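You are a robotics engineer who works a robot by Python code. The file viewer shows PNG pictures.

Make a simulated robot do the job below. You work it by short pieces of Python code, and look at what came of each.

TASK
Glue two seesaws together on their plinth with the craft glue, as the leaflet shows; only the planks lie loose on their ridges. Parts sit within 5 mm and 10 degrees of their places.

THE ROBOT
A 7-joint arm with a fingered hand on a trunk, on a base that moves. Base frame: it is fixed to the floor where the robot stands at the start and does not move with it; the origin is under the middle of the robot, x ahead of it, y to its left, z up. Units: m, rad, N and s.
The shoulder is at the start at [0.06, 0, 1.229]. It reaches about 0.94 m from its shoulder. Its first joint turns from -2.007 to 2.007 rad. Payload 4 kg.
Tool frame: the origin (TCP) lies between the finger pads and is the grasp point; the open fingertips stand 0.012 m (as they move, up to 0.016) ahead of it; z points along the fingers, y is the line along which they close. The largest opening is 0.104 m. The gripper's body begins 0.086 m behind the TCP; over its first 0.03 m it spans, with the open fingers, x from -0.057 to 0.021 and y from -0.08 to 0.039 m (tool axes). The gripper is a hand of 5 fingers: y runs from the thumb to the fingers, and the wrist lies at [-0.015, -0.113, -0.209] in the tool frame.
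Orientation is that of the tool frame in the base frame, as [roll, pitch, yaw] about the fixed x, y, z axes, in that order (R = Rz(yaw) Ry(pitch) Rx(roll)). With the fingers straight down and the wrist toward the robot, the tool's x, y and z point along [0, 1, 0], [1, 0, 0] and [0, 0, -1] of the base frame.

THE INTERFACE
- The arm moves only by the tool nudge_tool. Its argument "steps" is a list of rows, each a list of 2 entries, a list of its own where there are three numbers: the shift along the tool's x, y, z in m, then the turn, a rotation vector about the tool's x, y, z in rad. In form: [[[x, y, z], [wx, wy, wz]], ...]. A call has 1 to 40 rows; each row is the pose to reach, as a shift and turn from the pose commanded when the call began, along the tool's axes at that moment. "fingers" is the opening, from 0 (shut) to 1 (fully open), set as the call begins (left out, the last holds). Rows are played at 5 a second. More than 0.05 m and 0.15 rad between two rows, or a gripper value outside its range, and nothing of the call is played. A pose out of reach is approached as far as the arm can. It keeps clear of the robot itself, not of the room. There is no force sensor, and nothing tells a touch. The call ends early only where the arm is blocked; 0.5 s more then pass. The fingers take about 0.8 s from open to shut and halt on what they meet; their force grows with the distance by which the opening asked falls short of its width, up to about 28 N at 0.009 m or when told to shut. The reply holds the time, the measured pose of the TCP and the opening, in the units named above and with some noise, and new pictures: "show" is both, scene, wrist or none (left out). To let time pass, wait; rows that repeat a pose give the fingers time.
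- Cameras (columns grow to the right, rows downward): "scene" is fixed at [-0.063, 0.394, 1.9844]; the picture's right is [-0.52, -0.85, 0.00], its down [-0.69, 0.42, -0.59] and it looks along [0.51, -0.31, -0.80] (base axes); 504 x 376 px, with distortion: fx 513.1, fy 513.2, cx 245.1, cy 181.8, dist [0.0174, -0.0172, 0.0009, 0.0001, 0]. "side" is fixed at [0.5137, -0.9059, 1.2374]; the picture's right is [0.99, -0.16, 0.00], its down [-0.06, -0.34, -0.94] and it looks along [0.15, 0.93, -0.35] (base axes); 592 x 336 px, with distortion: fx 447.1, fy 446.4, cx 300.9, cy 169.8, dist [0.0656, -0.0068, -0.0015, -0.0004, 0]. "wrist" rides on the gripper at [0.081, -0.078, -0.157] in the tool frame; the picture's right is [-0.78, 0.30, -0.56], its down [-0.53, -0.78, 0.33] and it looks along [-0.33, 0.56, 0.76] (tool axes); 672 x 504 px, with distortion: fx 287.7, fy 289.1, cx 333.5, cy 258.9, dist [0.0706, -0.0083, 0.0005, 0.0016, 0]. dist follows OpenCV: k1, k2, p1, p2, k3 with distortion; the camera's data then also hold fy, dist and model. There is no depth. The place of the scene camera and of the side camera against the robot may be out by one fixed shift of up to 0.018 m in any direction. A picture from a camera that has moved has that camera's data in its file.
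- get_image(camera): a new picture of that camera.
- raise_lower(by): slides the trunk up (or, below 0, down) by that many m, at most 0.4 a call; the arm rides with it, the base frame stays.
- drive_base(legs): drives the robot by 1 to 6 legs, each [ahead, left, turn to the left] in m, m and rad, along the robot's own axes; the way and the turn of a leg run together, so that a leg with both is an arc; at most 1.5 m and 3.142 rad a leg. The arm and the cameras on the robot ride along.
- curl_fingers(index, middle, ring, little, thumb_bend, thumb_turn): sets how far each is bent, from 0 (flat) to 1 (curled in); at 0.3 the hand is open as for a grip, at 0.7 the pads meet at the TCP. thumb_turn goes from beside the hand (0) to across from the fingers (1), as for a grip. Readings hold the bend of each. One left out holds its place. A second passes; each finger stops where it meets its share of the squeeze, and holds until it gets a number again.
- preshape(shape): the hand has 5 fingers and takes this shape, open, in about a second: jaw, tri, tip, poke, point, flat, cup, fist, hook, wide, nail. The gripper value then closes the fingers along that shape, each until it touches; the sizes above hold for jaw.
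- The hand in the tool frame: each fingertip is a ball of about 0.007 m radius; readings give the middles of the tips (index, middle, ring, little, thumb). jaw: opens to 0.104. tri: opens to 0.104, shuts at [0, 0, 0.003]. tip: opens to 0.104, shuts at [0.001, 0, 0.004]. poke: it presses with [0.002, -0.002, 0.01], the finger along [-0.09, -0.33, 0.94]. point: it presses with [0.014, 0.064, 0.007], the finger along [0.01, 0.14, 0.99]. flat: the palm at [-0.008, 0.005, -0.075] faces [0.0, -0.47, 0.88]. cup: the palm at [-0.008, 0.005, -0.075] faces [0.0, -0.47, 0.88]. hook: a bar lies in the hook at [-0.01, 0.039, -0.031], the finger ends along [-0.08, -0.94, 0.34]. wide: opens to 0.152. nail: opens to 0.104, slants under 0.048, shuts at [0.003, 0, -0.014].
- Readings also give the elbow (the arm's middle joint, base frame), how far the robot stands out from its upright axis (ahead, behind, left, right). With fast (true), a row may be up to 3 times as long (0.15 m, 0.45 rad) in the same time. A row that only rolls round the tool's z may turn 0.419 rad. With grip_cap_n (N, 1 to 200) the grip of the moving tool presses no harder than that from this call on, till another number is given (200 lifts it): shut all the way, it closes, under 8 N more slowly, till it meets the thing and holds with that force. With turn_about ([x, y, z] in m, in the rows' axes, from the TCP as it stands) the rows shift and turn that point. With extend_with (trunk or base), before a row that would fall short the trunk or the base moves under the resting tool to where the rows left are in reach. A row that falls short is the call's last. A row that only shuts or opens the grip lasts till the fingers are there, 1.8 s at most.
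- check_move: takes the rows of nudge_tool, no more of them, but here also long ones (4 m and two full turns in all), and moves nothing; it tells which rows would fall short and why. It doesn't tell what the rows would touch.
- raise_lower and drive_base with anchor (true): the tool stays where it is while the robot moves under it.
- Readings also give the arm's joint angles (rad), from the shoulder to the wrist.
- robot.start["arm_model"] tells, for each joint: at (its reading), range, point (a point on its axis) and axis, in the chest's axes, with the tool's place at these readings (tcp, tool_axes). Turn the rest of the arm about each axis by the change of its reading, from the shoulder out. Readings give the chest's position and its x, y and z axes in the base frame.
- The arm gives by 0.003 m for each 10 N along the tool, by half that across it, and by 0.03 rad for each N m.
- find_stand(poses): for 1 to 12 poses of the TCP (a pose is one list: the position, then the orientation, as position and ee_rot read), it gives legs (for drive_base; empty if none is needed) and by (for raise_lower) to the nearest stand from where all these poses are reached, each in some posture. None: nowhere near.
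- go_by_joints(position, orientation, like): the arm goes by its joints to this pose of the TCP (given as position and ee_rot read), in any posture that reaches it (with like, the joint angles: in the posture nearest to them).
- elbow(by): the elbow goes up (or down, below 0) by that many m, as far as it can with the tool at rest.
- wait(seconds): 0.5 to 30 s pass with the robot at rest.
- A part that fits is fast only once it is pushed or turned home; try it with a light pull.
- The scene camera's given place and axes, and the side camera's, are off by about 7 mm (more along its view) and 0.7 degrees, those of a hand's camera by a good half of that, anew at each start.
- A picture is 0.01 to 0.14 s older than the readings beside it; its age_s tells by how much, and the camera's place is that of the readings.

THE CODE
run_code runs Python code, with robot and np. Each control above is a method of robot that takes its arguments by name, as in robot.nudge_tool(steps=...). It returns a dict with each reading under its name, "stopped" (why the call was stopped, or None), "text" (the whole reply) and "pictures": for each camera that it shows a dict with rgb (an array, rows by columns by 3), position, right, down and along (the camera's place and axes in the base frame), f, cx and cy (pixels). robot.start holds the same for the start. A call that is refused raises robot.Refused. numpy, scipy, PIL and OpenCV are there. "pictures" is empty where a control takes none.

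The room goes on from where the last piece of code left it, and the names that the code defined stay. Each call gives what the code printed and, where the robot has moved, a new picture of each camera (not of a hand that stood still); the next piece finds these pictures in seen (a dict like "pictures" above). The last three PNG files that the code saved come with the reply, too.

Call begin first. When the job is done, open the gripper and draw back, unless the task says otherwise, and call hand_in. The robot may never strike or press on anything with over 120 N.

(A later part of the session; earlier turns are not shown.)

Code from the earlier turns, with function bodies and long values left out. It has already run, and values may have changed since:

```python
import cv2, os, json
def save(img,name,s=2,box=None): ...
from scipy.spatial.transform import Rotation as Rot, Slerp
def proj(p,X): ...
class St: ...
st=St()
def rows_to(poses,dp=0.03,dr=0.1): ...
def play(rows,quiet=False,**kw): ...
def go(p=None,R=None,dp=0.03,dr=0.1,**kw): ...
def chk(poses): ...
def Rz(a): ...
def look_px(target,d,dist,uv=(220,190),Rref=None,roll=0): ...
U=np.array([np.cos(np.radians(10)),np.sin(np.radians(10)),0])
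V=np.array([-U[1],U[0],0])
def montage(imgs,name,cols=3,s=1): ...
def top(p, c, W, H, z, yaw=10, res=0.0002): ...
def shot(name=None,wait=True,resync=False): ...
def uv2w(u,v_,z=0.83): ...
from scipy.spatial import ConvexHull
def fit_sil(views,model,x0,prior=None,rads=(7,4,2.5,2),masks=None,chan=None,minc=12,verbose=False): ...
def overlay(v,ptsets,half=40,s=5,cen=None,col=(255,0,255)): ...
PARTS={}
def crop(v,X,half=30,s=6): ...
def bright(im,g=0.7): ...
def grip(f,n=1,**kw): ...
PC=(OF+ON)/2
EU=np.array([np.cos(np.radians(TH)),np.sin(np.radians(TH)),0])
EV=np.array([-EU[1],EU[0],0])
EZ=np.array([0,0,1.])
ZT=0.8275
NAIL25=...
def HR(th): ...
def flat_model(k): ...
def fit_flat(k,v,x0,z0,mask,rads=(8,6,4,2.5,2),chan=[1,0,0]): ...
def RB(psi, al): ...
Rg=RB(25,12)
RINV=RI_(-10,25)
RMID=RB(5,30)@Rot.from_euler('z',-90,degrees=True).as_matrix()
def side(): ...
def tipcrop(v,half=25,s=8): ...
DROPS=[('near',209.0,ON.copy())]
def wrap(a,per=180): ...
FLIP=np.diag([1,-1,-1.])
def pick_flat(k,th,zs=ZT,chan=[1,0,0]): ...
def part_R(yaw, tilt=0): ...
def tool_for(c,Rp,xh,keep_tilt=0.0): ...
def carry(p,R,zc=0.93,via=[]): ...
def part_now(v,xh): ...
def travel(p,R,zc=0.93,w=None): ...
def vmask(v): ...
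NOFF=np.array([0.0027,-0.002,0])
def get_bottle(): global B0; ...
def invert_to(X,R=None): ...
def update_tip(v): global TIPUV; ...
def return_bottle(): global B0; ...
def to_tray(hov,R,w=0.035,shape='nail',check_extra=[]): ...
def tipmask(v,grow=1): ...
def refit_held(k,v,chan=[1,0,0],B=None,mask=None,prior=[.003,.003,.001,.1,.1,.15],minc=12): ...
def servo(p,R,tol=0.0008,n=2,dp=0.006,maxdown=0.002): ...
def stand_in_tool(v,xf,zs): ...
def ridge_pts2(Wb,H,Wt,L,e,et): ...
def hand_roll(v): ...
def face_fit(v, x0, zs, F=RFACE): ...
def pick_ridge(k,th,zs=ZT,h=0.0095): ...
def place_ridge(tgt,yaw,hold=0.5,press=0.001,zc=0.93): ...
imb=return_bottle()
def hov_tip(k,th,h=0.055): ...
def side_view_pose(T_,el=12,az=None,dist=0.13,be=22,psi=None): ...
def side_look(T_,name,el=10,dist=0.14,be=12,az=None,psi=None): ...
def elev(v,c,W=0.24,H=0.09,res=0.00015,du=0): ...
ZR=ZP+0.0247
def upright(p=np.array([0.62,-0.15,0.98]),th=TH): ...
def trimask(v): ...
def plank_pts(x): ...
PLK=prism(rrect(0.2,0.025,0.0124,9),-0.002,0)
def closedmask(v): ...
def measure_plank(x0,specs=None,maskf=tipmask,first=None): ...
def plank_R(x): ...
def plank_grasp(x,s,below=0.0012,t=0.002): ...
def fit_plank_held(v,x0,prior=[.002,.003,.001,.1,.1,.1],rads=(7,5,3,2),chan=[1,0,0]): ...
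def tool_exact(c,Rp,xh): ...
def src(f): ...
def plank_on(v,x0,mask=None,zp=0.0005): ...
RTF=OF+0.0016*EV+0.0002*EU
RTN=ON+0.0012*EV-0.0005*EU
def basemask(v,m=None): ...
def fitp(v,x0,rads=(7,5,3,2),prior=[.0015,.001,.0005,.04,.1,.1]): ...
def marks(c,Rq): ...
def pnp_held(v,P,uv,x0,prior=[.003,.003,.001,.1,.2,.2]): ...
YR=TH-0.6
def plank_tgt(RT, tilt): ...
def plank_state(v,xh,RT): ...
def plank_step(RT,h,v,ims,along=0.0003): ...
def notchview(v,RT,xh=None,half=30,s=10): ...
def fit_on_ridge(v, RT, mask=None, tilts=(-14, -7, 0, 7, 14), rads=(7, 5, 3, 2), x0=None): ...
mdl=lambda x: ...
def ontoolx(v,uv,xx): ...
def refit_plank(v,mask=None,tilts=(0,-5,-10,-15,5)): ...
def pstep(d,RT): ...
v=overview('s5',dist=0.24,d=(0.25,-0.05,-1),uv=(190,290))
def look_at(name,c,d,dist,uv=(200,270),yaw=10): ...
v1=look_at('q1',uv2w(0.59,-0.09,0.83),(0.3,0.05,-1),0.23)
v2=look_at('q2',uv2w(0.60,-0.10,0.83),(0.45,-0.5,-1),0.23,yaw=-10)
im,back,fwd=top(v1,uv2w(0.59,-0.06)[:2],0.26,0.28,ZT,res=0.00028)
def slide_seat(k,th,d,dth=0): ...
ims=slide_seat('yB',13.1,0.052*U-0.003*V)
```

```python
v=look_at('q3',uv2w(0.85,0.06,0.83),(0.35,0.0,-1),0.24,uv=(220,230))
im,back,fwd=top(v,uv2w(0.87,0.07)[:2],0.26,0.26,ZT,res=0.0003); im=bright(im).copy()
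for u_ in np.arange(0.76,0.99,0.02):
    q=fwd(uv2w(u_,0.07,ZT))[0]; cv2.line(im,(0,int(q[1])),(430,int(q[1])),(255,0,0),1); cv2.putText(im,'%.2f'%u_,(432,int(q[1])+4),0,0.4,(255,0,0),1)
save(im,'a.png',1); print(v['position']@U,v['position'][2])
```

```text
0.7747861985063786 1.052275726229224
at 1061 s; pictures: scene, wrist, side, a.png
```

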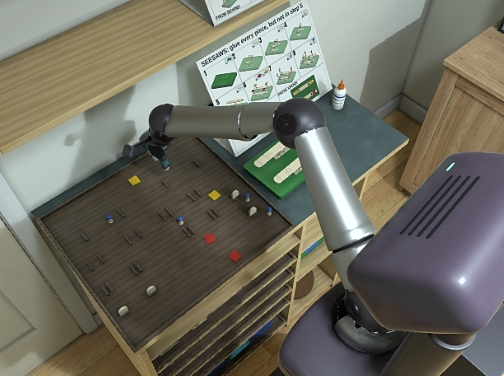

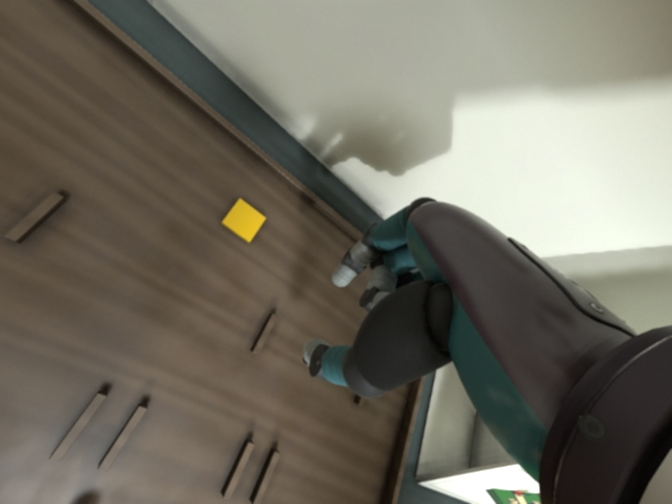

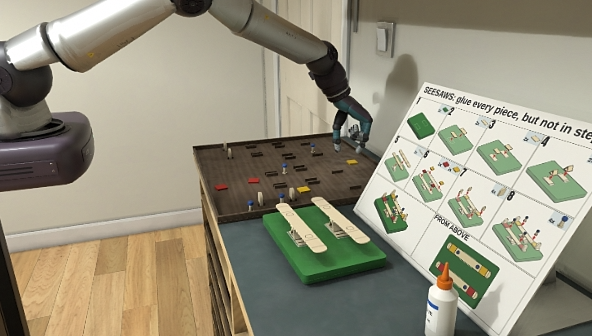

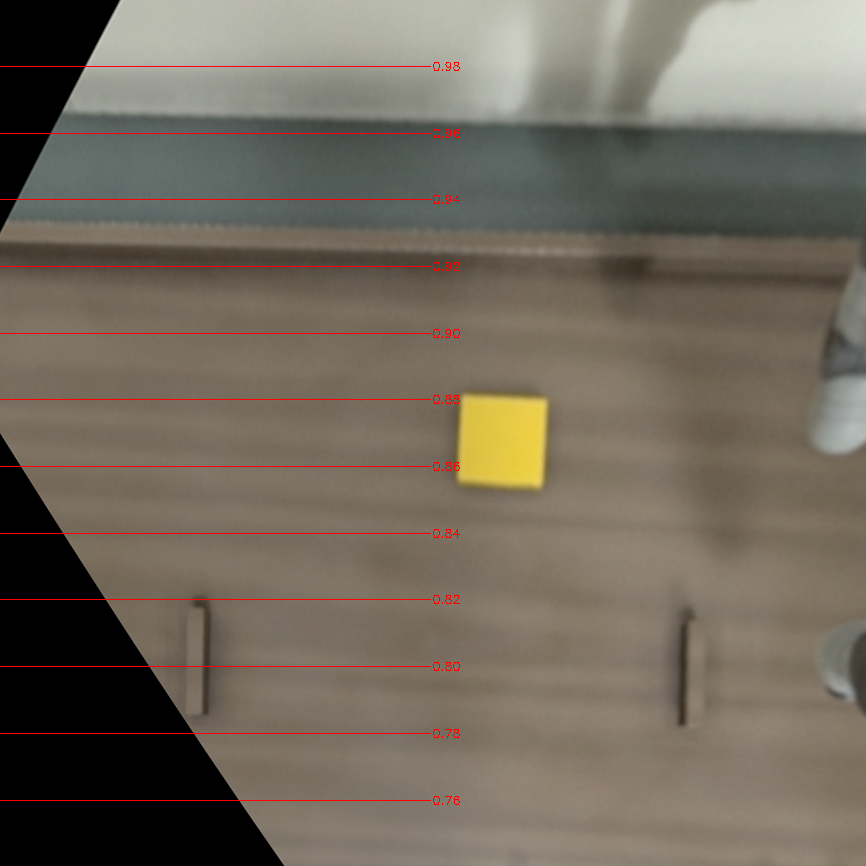

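```python
ims=slide_seat('yA',7.3,-0.06*U); montage(ims,'a.png',cols=4)
SEE={'N':dict(RT=RTN,x=np.array([0.0008,0.0,np.radians(0.9),0,0])),'F':dict(RT=RTF,x=np.array([0.0002,-0.0003,np.radians(2.4),0,0]))}
PIV=0.0014
def plank_at(w,tilt,x=None):
    # top-face centre and axes for a tilt in degrees (+ = left end up), x = level along/across/yaw
    S=SEE[w]; x=S['x'] if x is None else x
    Rp=part_R(YR+np.degrees(x[2]),tilt); R0=part_R(YR+np.degrees(x[2]),0); sg=-np.sign(tilt)
    A=np.r_[S['RT'][:2],ZR]+x[1]*EU; piv=A+sg*PIV*R0[:,0]
    return piv+Rp@np.array([x[0]-sg*PIV,0,0.002]),Rp
def fit_see(v,w,tilts=None,mask=None,rads=(7,5,3,2),prior=[.001,.002,.03,.1,.0005],extra=[],update=False,vs=None):
    vs=[v] if vs is None else vs; S=SEE[w]; masks=[]
    for a in vs:
        m=basemask(a,vmask(a) if mask is None else mask)
        for P in extra:
            uv=proj(a,P); mm=np.zeros_like(m); cv2.fillPoly(mm,[np.round(uv[ConvexHull(uv).vertices]).astype(np.int32)],1); m|=cv2.dilate(mm,np.ones((7,7),'u1'))
        masks.append(m)
    def pose(x):
        c,Rp=plank_at(w,np.degrees(x[3]),x); return c+[0,0,x[4]],Rp
    model=lambda x: PLK@pose(x)[1].T+pose(x)[0]
    out=[]
    for t in ([np.degrees(S['x'][3])] if tilts is None else tilts):
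        x0=S['x'].copy(); x0[3]=np.radians(t); x0[4]=0
        x,rms=fit_sil(vs,model,x0,prior=prior,masks=masks,chan=[1,0,0],rads=rads); out.append((sum(r_[0]/(r_[1]+0.15) for r_ in rms),x,rms))
    _,x,rms=max(out,key=lambda a:a[0])
    print(w,'along %.1f across %.1f yaw %.1f tilt %.1f up %.1f'%(x[0]*1e3,x[1]*1e3,np.degrees(x[2]),np.degrees(x[3]),x[4]*1e3),rms)
    if update: S['x']=x.copy()
    return x,pose(x)
st.last=robot.preshape(shape='nail')
c,Rp=plank_at('F',0); X=c+Rp@[0.071,0,0.03]; R=Rp@FLIP
pt=X-R@np.array([0.0027,-0.001,-0.0077])
c2,Rp2=plank_at('F',-14.5); R2=Rp2@FLIP; pt2=c2+Rp2@[0.071,0,0]-R2@np.array([0.0027,-0.001,-0.0077])
c_=chk([(np.r_[st.p[:2],0.92],st.R),(np.r_[pt[:2],0.92],R),(pt,R),(pt2,R2)]); assert c_.startswith('every'),c_
play(rows_to([(np.r_[st.p[:2],0.91],st.R),(uv2w(0.66,-0.05,0.915),R),(np.r_[pt[:2],0.915],R),(pt,R)],0.03),fingers=0.008/0.104,quiet=True); v=shot('t_h',resync=True); v['mask']=NAIL25
x,(c,Rq)=fit_see(v,'F'); x,(cn,Rn)=fit_see(v,'N')
save(overlay(v,[PLK@Rq.T+c,PLK@Rn.T+cn]+marks(c,Rq),130,4,cen=(320,330)),'b.png',1)
```

```text
yA seen [ 0.7 -1.3] 7.1 [(69, 0.24)]
h 10.8831915896348
w 0.0196
yA now [0.7903 0.1899] 8.0 [(75, 0.23)] uv 0.8112360429251053 0.04980915533388919
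F along 1.1 across -0.3 yaw 2.4 tilt 0.2 up 0.9 [(171, 0.14)]
N along 2.0 across 0.8 yaw 1.5 tilt 3.9 up -3.7 [(204, 0.25)]
at 1080 s; pictures: scene, wrist, side, a.png, b.png
```

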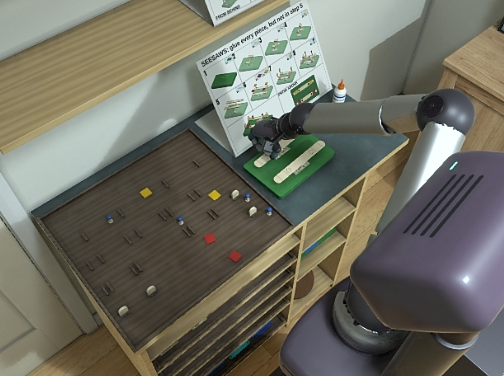

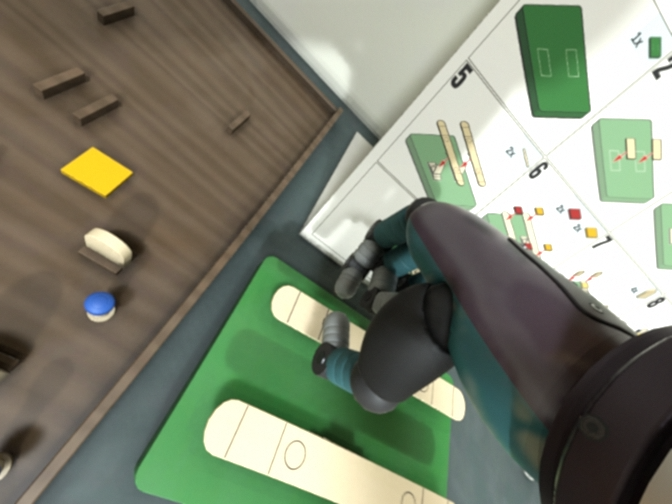

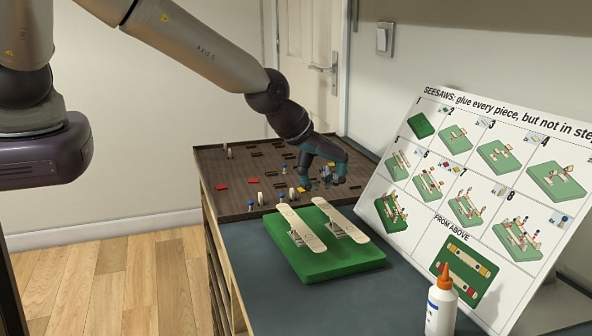

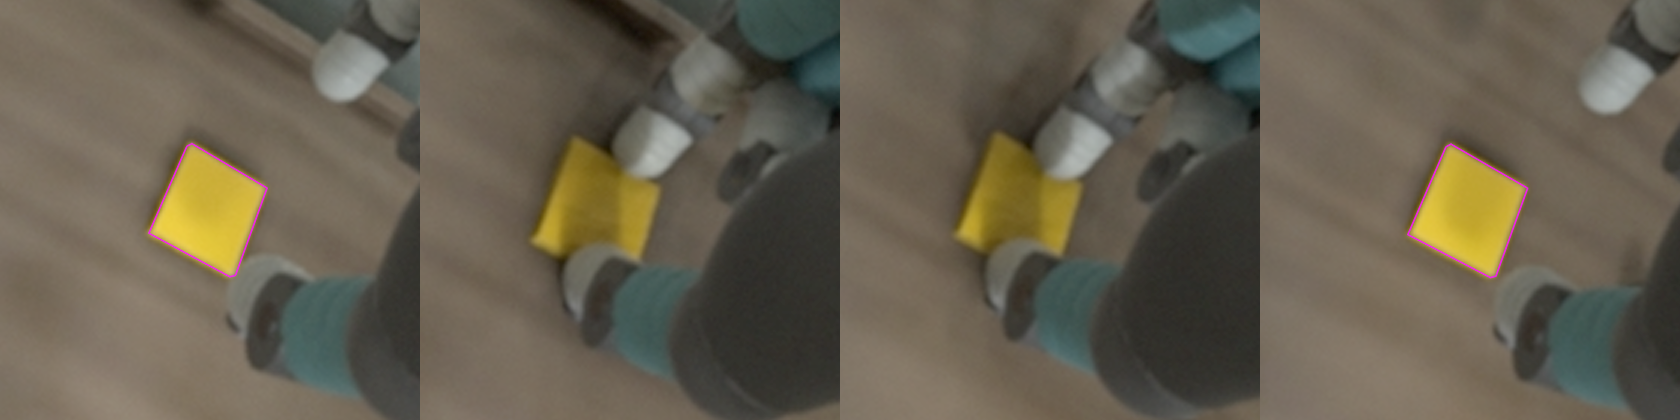

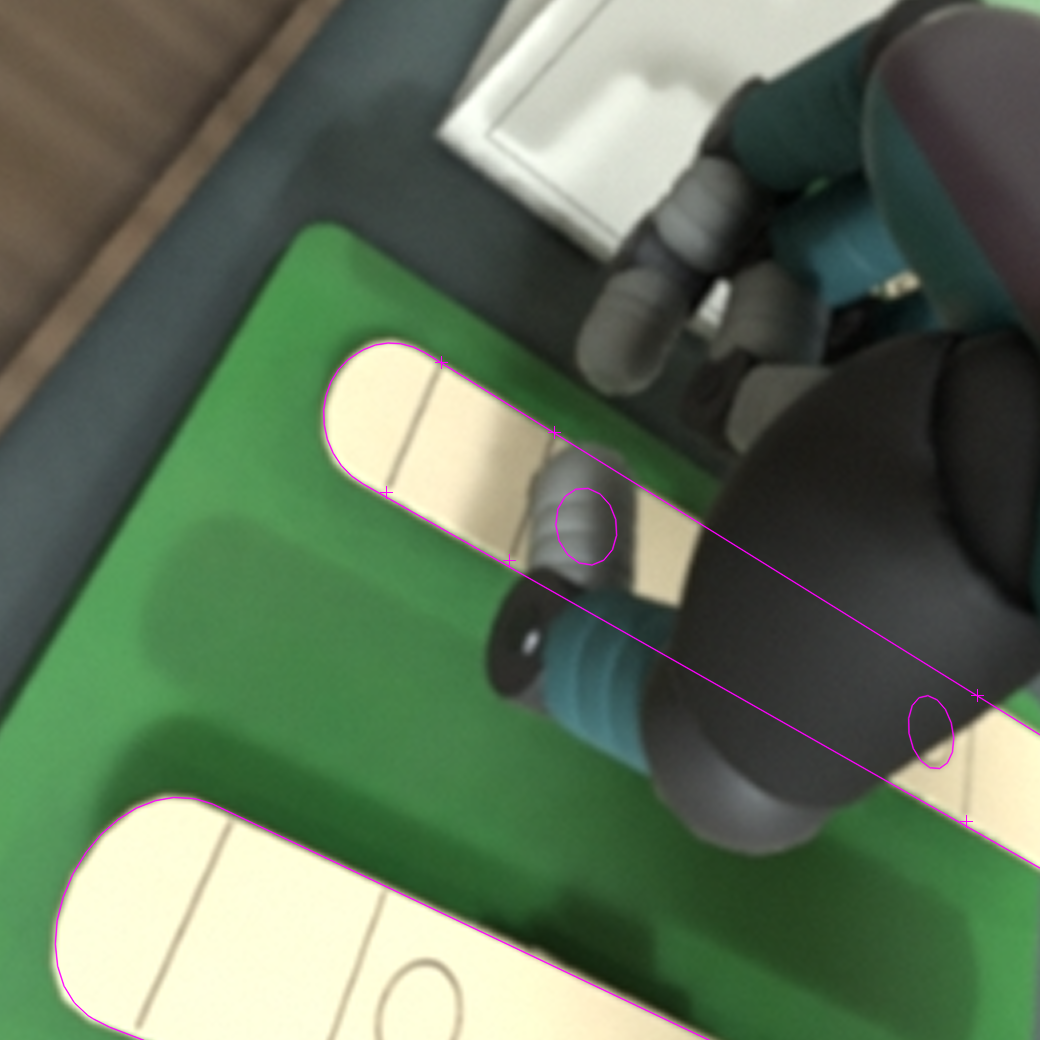

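```python
NP=np.array([0.0027,-0.001,-0.0077])
def arc_pose(w,s,phi,h=0,mis=0):
    c,Rp=plank_at(w,phi); X=c+Rp@np.array([s,0,h]); Rq=Rp@Rot.from_euler('y',np.sign(s)*mis,degrees=True).as_matrix(); return X,Rq
def nail_at(w,s,phi,h=0):
    X,Rq=arc_pose(w,s,phi,h); R=Rq@FLIP; return X-R@NP,R
go(*nail_at('F',.071,0,0.006),dp=0.01,quiet=True)
ims=[]; last=0
for phi in (-6,-11,-13,-14.5):
    poses=[nail_at('F',.071,a) for a in np.linspace(last,phi,4)[(0 if last==0 else 1):]]; last=phi
    play(rows_to(poses,0.004,0.04),quiet=True); v=shot(); v['mask']=NAIL25
    print('cmd',phi,'err',np.round(st.R.T@(v['p']-st.p)*1000,1),end=' ')
    x,(c,Rq)=fit_see(v,'F',tilts=(phi,phi+3),prior=[.001,.002,.03,.1,.0002])
    ims.append(overlay(v,[PLK@Rq.T+c]+marks(c,Rq),110,3,cen=(370,340)))
montage(ims,'a.png',cols=2); s_=side(); save(crop(s_,PC,70,7),'b.png',1)
```

```text
cmd -6 err [-0.1  0.2 -0.3] F along 1.3 across 0.8 yaw 2.4 tilt -5.6 up -0.0 [(117, 0.14)]
cmd -11 err [-0.6 -2.1 -0.7] F along 0.6 across -0.6 yaw 2.5 tilt -10.5 up -0.0 [(114, 0.17)]
cmd -13 err [-0.8 -1.6 -0.8] F along 1.0 across -0.2 yaw 2.3 tilt -12.5 up -0.0 [(116, 0.2)]
cmd -14.5 err [ 0.5 -1.  -0.1] F along 0.7 across 0.4 yaw 2.1 tilt -15.1 up -0.0 [(114, 0.22)]
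at 1088 s; pictures: scene, wrist, side, a.png, b.png
```

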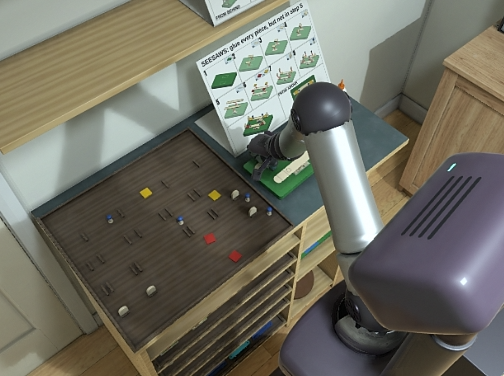

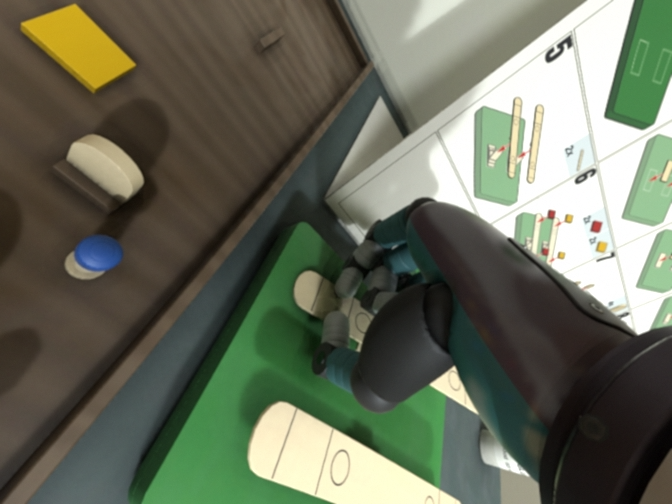

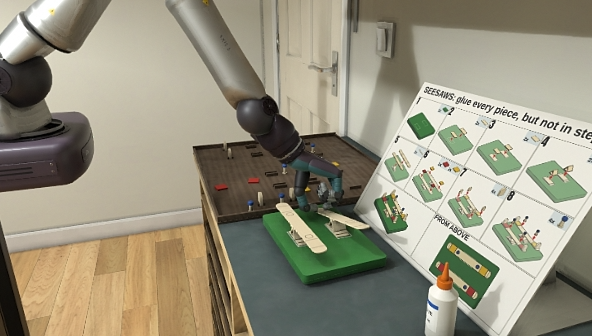

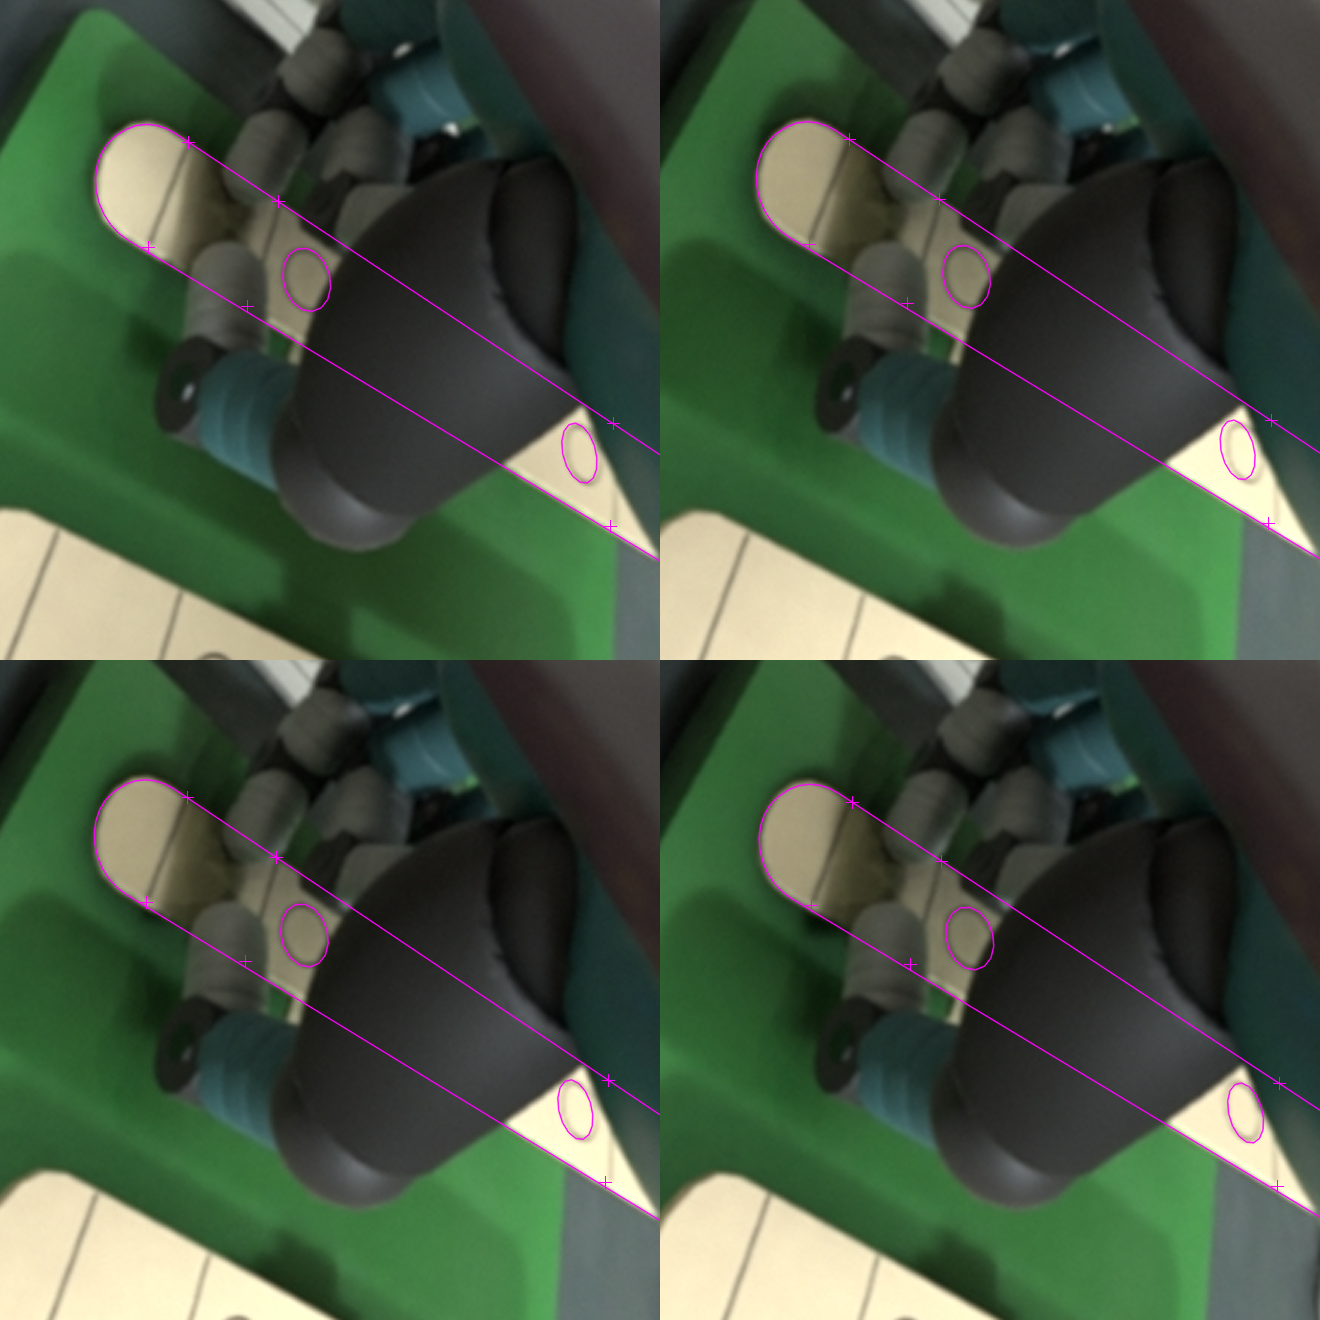

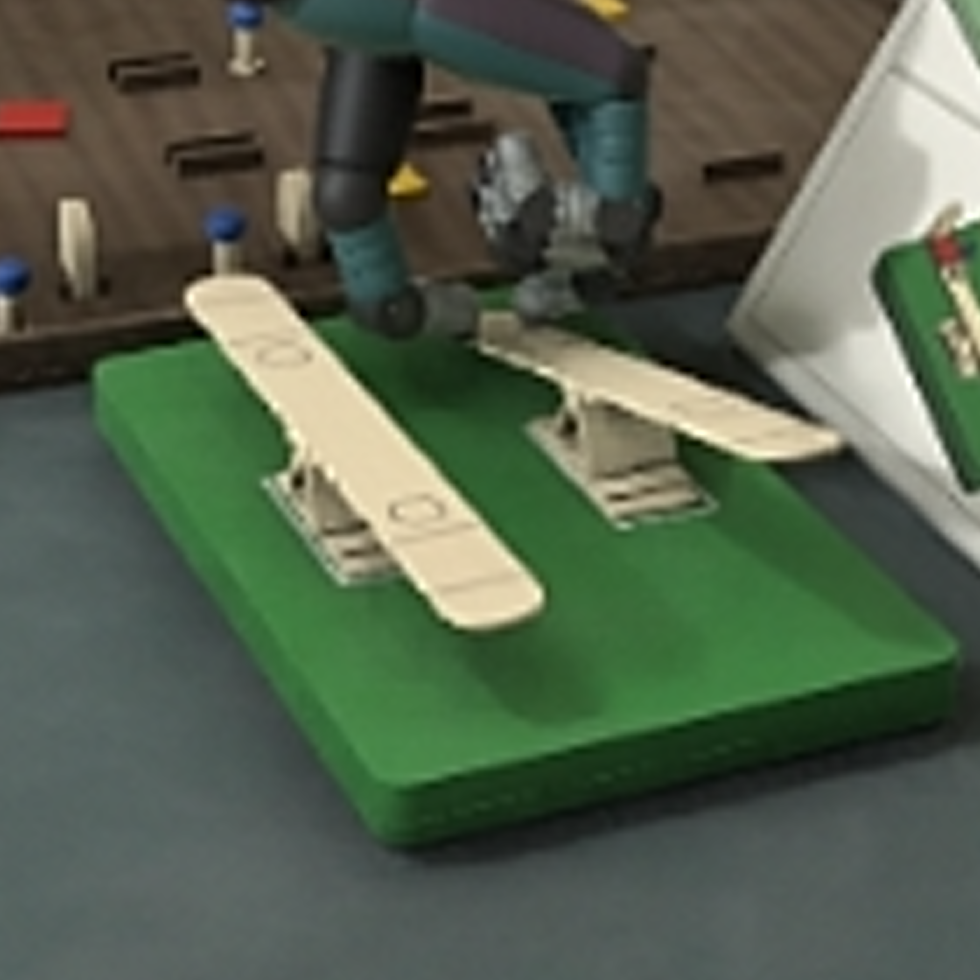

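```python
go(*nail_at('F',.071,-14.5,-0.0012),quiet=True); v=shot(); v['mask']=NAIL25
print('err',np.round(st.R.T@(v['p']-st.p)*1000,1),end=' '); x,(c,Rq)=fit_see(v,'F',tilts=(-14.5,),prior=[.001,.002,.03,.1,.0002])
poses=[nail_at('F',.071,a,0.001) for a in (-13,-10,-7,-4,-1)]+[nail_at('F',.071,0,0.01),nail_at('F',.071,0,0.03)]
play(rows_to(poses,0.006,0.05),quiet=True); robot.wait(seconds=1); v=shot(); v['mask']=NAIL25
x,(c,Rq)=fit_see(v,'F',tilts=(0,-7,-14),prior=[.001,.002,.03,.1,.0002])
save(overlay(v,[PLK@Rq.T+c]+marks(c,Rq),110,3,cen=(370,340)),'a.png',1)
# reach check for all later placements
for w in 'FN':
    for s in (.071,-.071):
        print(w,s,chk([nail_at(w,s,0,0.03),nail_at(w,s,-14.5*np.sign(s))]).split('\n')[0])
```

```text
err [-0.4 -1.2 -0.8] F along 0.1 across -0.2 yaw 2.4 tilt -14.8 up -0.0 [(114, 0.24)]
F along 0.6 across -0.9 yaw 1.8 tilt -0.1 up 0.2 [(175, 0.18)]
F 0.071 every row is in reach
F -0.071 every row is in reach
N 0.071 every row is in reach
N -0.071 every row is in reach
at 1094 s; pictures: scene, wrist, side, a.png
```

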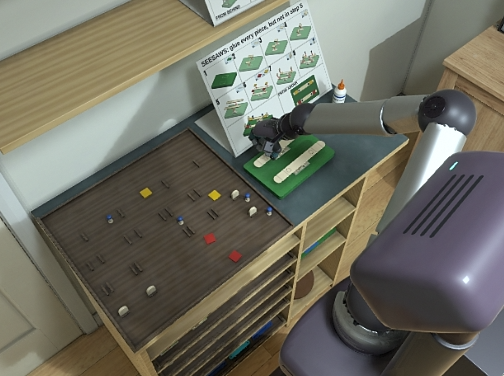

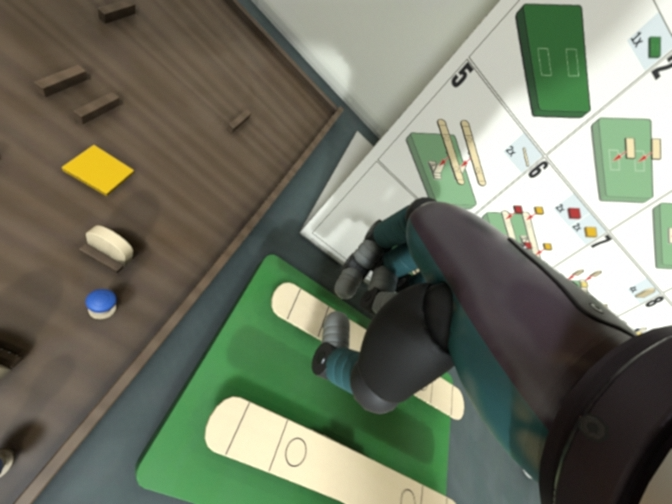

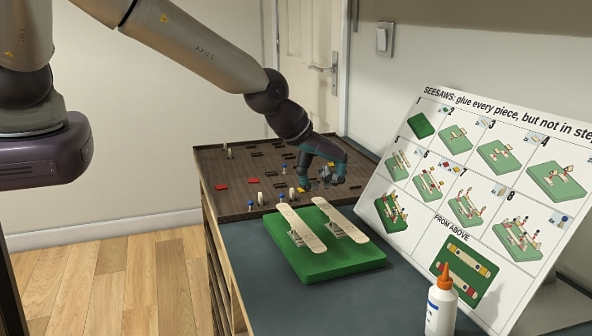

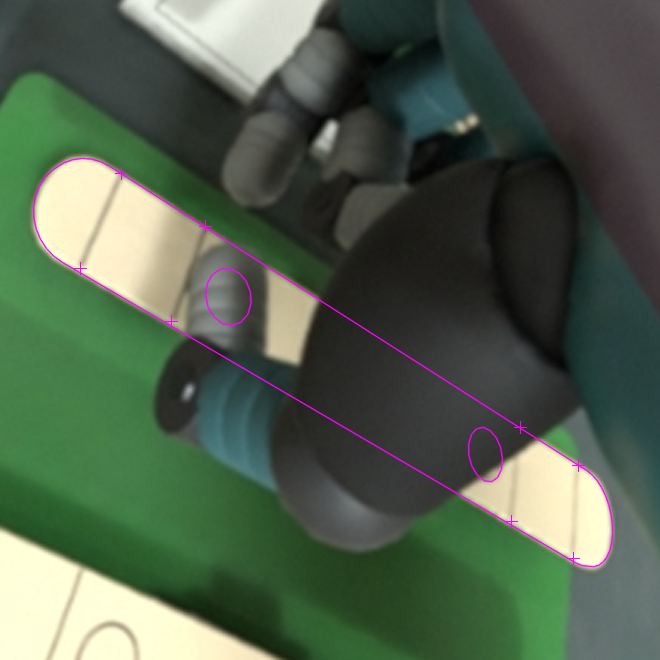

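```python
SEE['F']['x']=np.array([0.0005,-0.0005,np.radians(2.1),0,0]); PHI=14.8
def spot(w,s,lat=0):
    c,Rp=plank_at(w,np.degrees(SEE[w]['x'][3])); return c+Rp@np.array([s,0,0])+lat*EU
def dab2(X,tag='',ztr=None,h=0.0007):
    R=st.R; X=np.array(X); cur=st.p+st.R@st.tip
    hz=max(cur[2],X[2]+0.009) if ztr is None else ztr
    if np.linalg.norm((cur-X)[:2])<0.004: poses=[]
    else: poses=[(st.p+[0,0,max(hz-cur[2],0)],R),(np.r_[X[:2],hz]-R@st.tip,R)]
    play(rows_to(poses+[(X+[0,0,0.007]-R@st.tip,R)],0.018),quiet=True); v=shot(wait=False); update_tip(v); im0=tipcrop(v,30,6)
    err=v['p']+v['R']@st.tip-(st.p+st.R@st.tip)
    go(X+[0,0,h]-R@st.tip-err*0.7,R,dp=0.004,quiet=True); v=shot(wait=False); tw=v['p']+v['R']@st.tip
    if tw[2]-X[2]>h+0.0008:
        go(st.p-[0,0,tw[2]-X[2]-h],quiet=True); v=shot(wait=False); tw=v['p']+v['R']@st.tip
    print('dab',tag,v['clock'],'off mm',np.round([(tw-X)@EV*1000,(tw-X)@EU*1000,(tw-X)[2]*1000],1)); DROPS.append((tag,v['clock'],tw))
    im1=tipcrop(v,30,6)
    go(st.p+[0,0,0.012],dp=0.006,quiet=True); v=shot(wait=False)
    return [im0,im1,tipcrop(v,30,6)],v
im=get_bottle(); save(im,'a.png',1)
X1=spot('F',.0712); X2=spot('N',.0712)
print(chk([(st.p+[-0.02,0,0.05],Rg),(np.array([0.67,-0.36,1.02]),RB(15,20)),(np.array([0.645,-0.26,1.02]),RMID)]+[(spot(w,s)+[0,0,h]-RINV@st.tip,RINV) for w in 'FN' for s in(.09,-.09) for h in (0.07,0)]).split('\n')[0])
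```

```text
every row is in reach
t 1098.4 pos [ 0.6621 -0.5234  0.9812] err mm [-2.4 -3.1  1.5] rot 0.0024 w 0.0109
bottle [ 0.7797 -0.4656  0.8223] [-0.0033 -0.0011 -0.0002] 0.2873668433565797
w 0.0311 prior tip [ 0.0591 -0.002  -0.0116] fit (array([ 0.0587, -0.0008, -0.0159]), array([ 0.9644, -0.0086, -0.2643]), 0.1723685109394033)
every row is in reach
at 1108 s; pictures: scene, wrist, side, a.png
```

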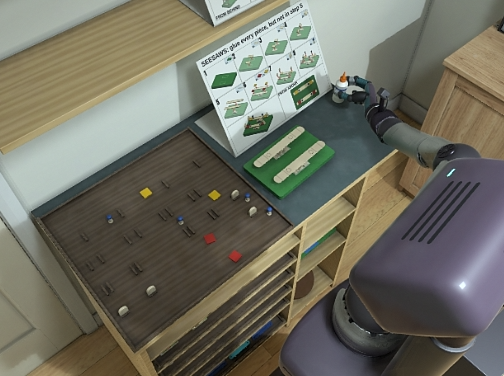

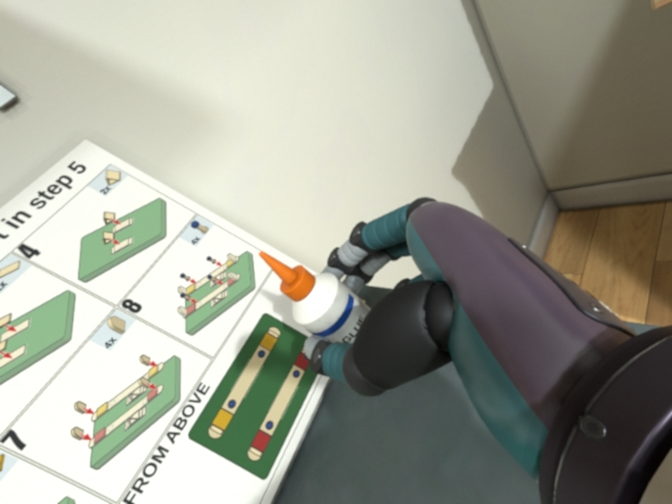

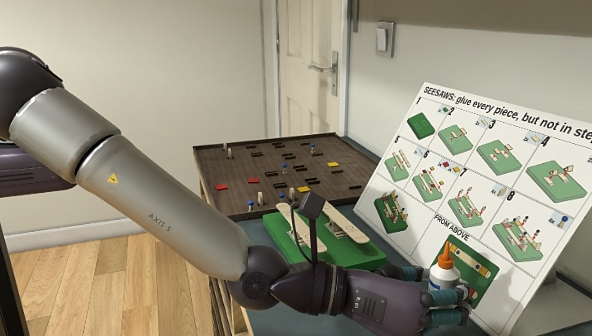

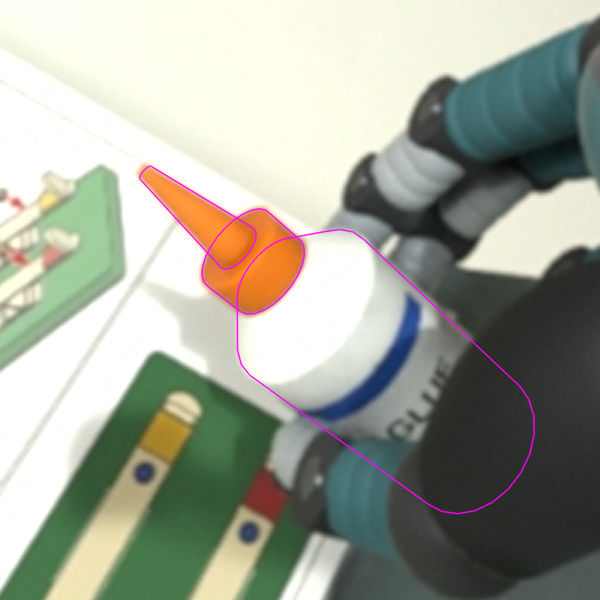

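```python
v=invert_to(X1); update_tip(v); v['mask']=np.zeros((504,672),'u1')
tw=v['p']+v['R']@st.tip
out=[]
for w in 'FN':
    c,Rq=plank_at(w,0); out+=[PLK@Rq.T+c]+marks(c,Rq)
save(overlay(v,out+[tw[None],X1[None]],150,3,cen=(230,290)),'a.png',1); print(st.tip,(tw-X1)*1000)
def place_seat(k,w,s,hold=3.0,chan=None):
    sg=np.sign(s); B=flat_model(k)[2]; phi0=np.degrees(SEE[w]['x'][3]); phi1=-sg*PHI
    mis0=5.0 if abs(phi0)<5 else abs(phi0)
    if sg*phi0<-5: mis0=0
    def tp(phi,h,mis):
        X,Rq=arc_pose(w,s,phi,h+0.0125*np.sin(np.radians(mis)),mis); return tool_for(X,Rq,st.xh)
    def rel_(v,tilts):
        c,Rq=part_now(v,st.xh); v['mask']=NAIL25
        x,(cp,Rp)=fit_see(v,w,tilts=tilts,extra=[B@Rq.T+c]+glued_pts(w),prior=[.001,.001,.02,.03,.0005])
        d=Rp.T@(c-cp)-[s,0,0]; print('   seat on plank: along %.1f across %.1f up %.1f yaw %.1f'%(d[0]*1e3,-d[1]*1e3,d[2]*1e3,np.degrees(Rot.from_matrix(Rp.T@Rq).as_rotvec()[2])))
        return x,d,Rp,overlay(v,[PLK@Rp.T+cp,B@Rq.T+c]+marks(cp,Rp),60,4,cen=(325,300))
    p,R=tp(phi0,0.016,mis0); carry(p,R,zc=0.94); v=shot(resync=True)
    xh,rms,M=refit_held(k,v,chan=chan or ([1,-1,0] if k[0]=='r' else [0.5,0.5,-1]),prior=[.001,.001,.0003,.03,.03,.1]); print('in hand',np.round(xh[:3]*1000,1),np.round(np.degrees(xh[3:]),1),rms)
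    if rms[0][0]>25 and rms[0][1]<0.5 and np.linalg.norm(xh[:3]-st.xh[:3])<0.002: st.xh=xh
    x,d,Rp,im0=rel_(v,(phi0,))
    if abs(x[1]-SEE[w]['x'][1])<0.002: SEE[w]['x'][:3]=(SEE[w]['x'][:3]+x[:3])/2
    p,R=tp(phi0,0.003,mis0); go(p,R,dp=0.006,quiet=True); v=shot(wait=False)
    x,d,Rp,im1=rel_(v,(phi0,)); off=-Rp@np.r_[d[:2],0]; off=0.8*np.clip(off,-0.003,0.003)
    if np.linalg.norm(off)>0.0006: go(p+off,R,quiet=True)
    fr=np.linspace(0,1,6 if abs(phi1-phi0)<20 else 9)[:-1]
    poses=[tp(phi0+(phi1-phi0)*f,0.0005,mis0*(1-f)) for f in fr]+[tp(phi1,0.0015,0)]
    play(rows_to([(a+off,b) for a,b in poses],0.008,0.07),quiet=True); v=shot(wait=False)
    x,d,Rp,im2=rel_(v,(phi1*0.92,)); ez=(v['p']-st.p)@Rp[:,2]
    p,R=tp(phi1,-0.001,0); go(p+off-0.7*np.clip(d[0],-0.002,0.002)*Rp[:,0]-0.5*ez*Rp[:,2],R,dp=0.002,quiet=True); t0=st.last['clock']; robot.wait(seconds=hold); v=shot()
    print('down',t0,'press err',round((v['p']-st.p)@Rp[:,2]*1000,1)); x,d,Rp,im3=rel_(v,(phi1,))
    grip(0.035/0.104); n=st.R@[0,0,-1]
    go(st.p+0.012*n,dp=0.004,quiet=True); go(st.p+[0,0,0.035],dp=0.009,quiet=True); v=shot(wait=False)
    GL[w].append((k,s)); SEE[w]['x'][3]=np.radians(phi1)
    return [im0,im1,im2,im3,crop(v,arc_pose(w,s,phi1)[0],60,4)]
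GL={'F':[],'N':[]}
def part_pts(k):
    return flat_model(k)[2] if k[0] in 'ry' else (BK if k[0]=='k' else HD)
def glued_pts(w,phi=None):
    out=[]
    for k,s in GL[w]:
        for ph in ([-PHI,0,PHI] if phi is None else [phi]):
            if phi is None and abs(ph-np.degrees(SEE[w]['x'][3]))>8 and False: continue
            X,Rq=arc_pose(w,s,ph); out.append(part_pts(k)@Rq.T+X)
    return out
```

```text
t 1115.0 pos [ 0.7308 -0.1315  0.9855] err mm [ 2.   1.2 -0.2] rot 0.0053 w 0.0302
[0.798, 0.703, 0.187, 1.829, -1.356, -0.873, -0.688] [0.3333, -0.1492, 1.3689]
[ 0.0592  0.0006 -0.0166] [ 0.7221  1.1999 16.8378]
at 1117 s; pictures: scene, wrist, side, a.png
```

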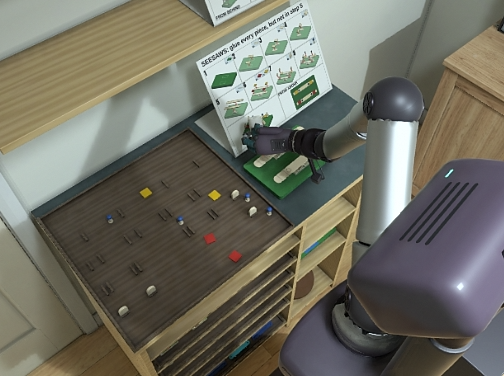

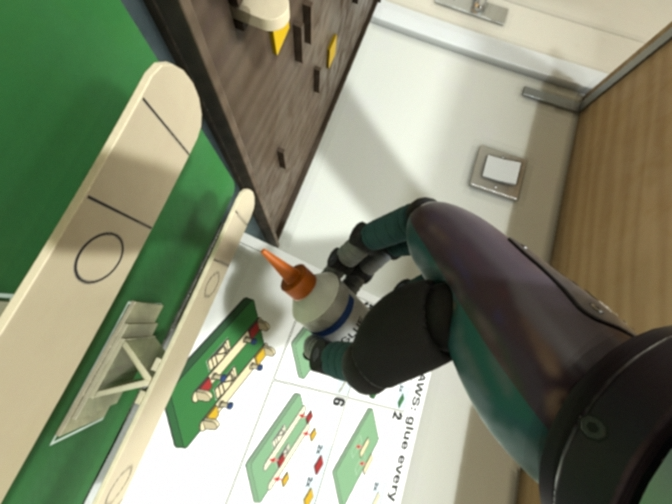

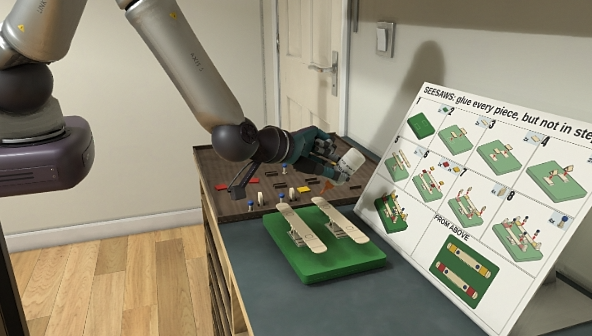

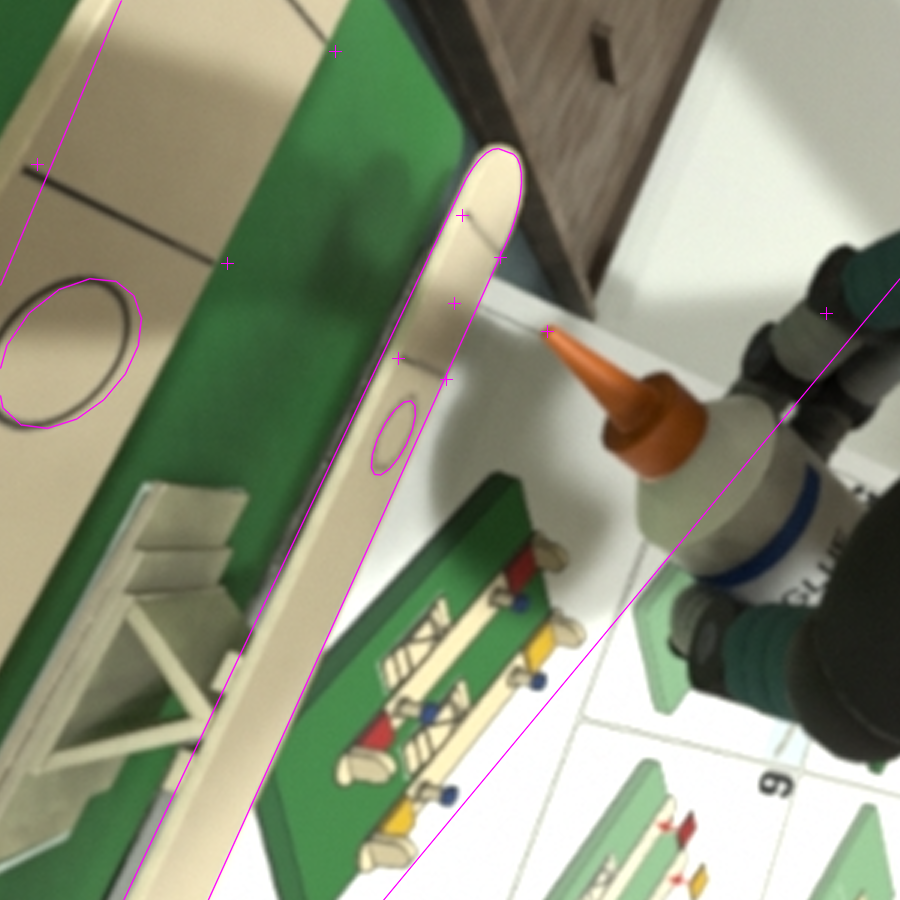

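```python
print('cam above tip',(v['position']-tw)@EZ,(v['position']-tw)@EU,(v['position']-tw)@EV, 'axis',v['R']@st.bax)
i1,va=dab2(X1,'yFL'); i2,vb=dab2(X2,'rNL')
montage(i1+i2,'a.png',cols=3); save(np.hstack([crop(vb,X1,40,6),crop(vb,X2,40,6)]),'b.png',1)
```

```text
cam above tip 0.03850588648508446 -0.15365440648370793 -0.02196083831207976 axis [-0.6359  0.1054 -0.7645]
dab yFL 1119.2 off mm [-0.  -1.7  0.8]
dab rNL 1122.9 off mm [-0.5 -0.1  0.8]
at 1124 s; pictures: scene, wrist, side, a.png, b.png
```

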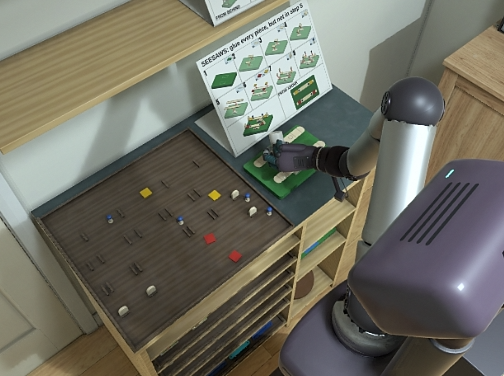

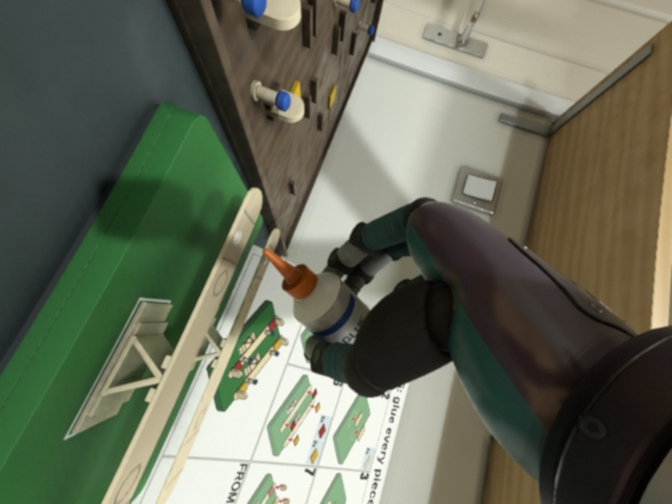

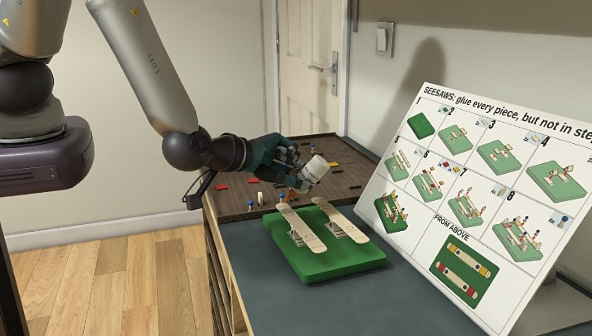

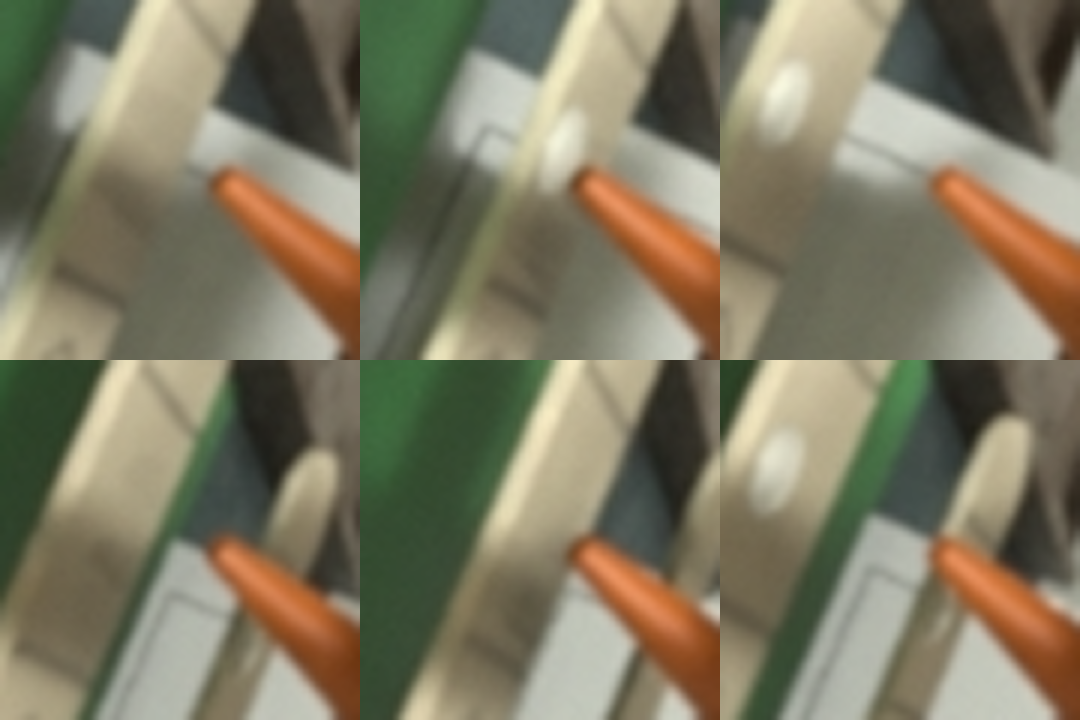

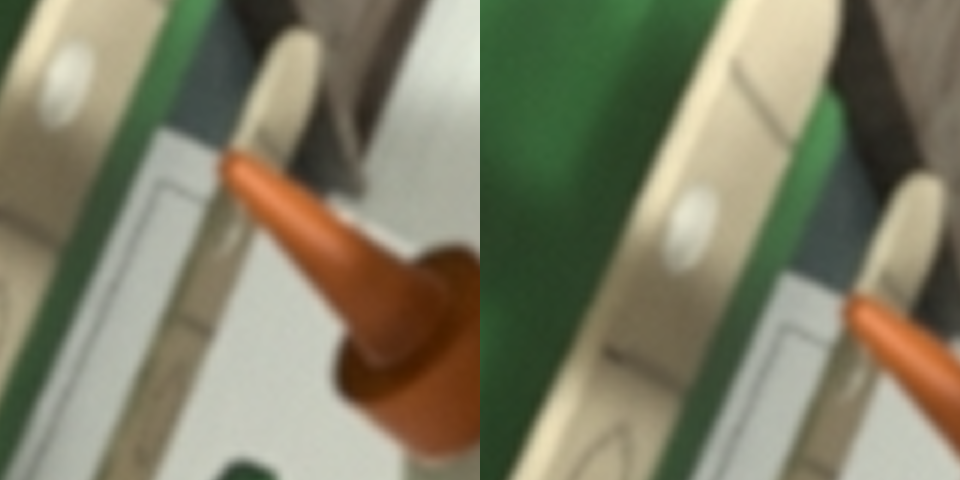

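```python
imb=return_bottle()
def hov_flat(k,th): x=PARTS[k]; return np.array([x[0],x[1],0.865])-HR(th)@NOFF
r=to_tray(hov_flat('yB',12.9),HR(12.9)); assert st.ok
ims=pick_flat('yB',12.9); montage(ims,'a.png',cols=2); save(imb,'b.png',1)
```

```text
base [ 0.7867 -0.4633  0.8325] axis [-0.1316 -0.0571  0.9897] dz 0.01201617829760937
Traceback (most recent call last):
  File "code138", line 1, in <module>
    imb=return_bottle()
  File "code66", line 11, in return_bottle
    print('base',b,'axis',ax,'dz',v['p'][2]-st.zgrasp); assert ax[2]>0.99
                                                               ^^^^^^^^^^
AssertionError
at 1130 s; pictures: scene, wrist, side
```

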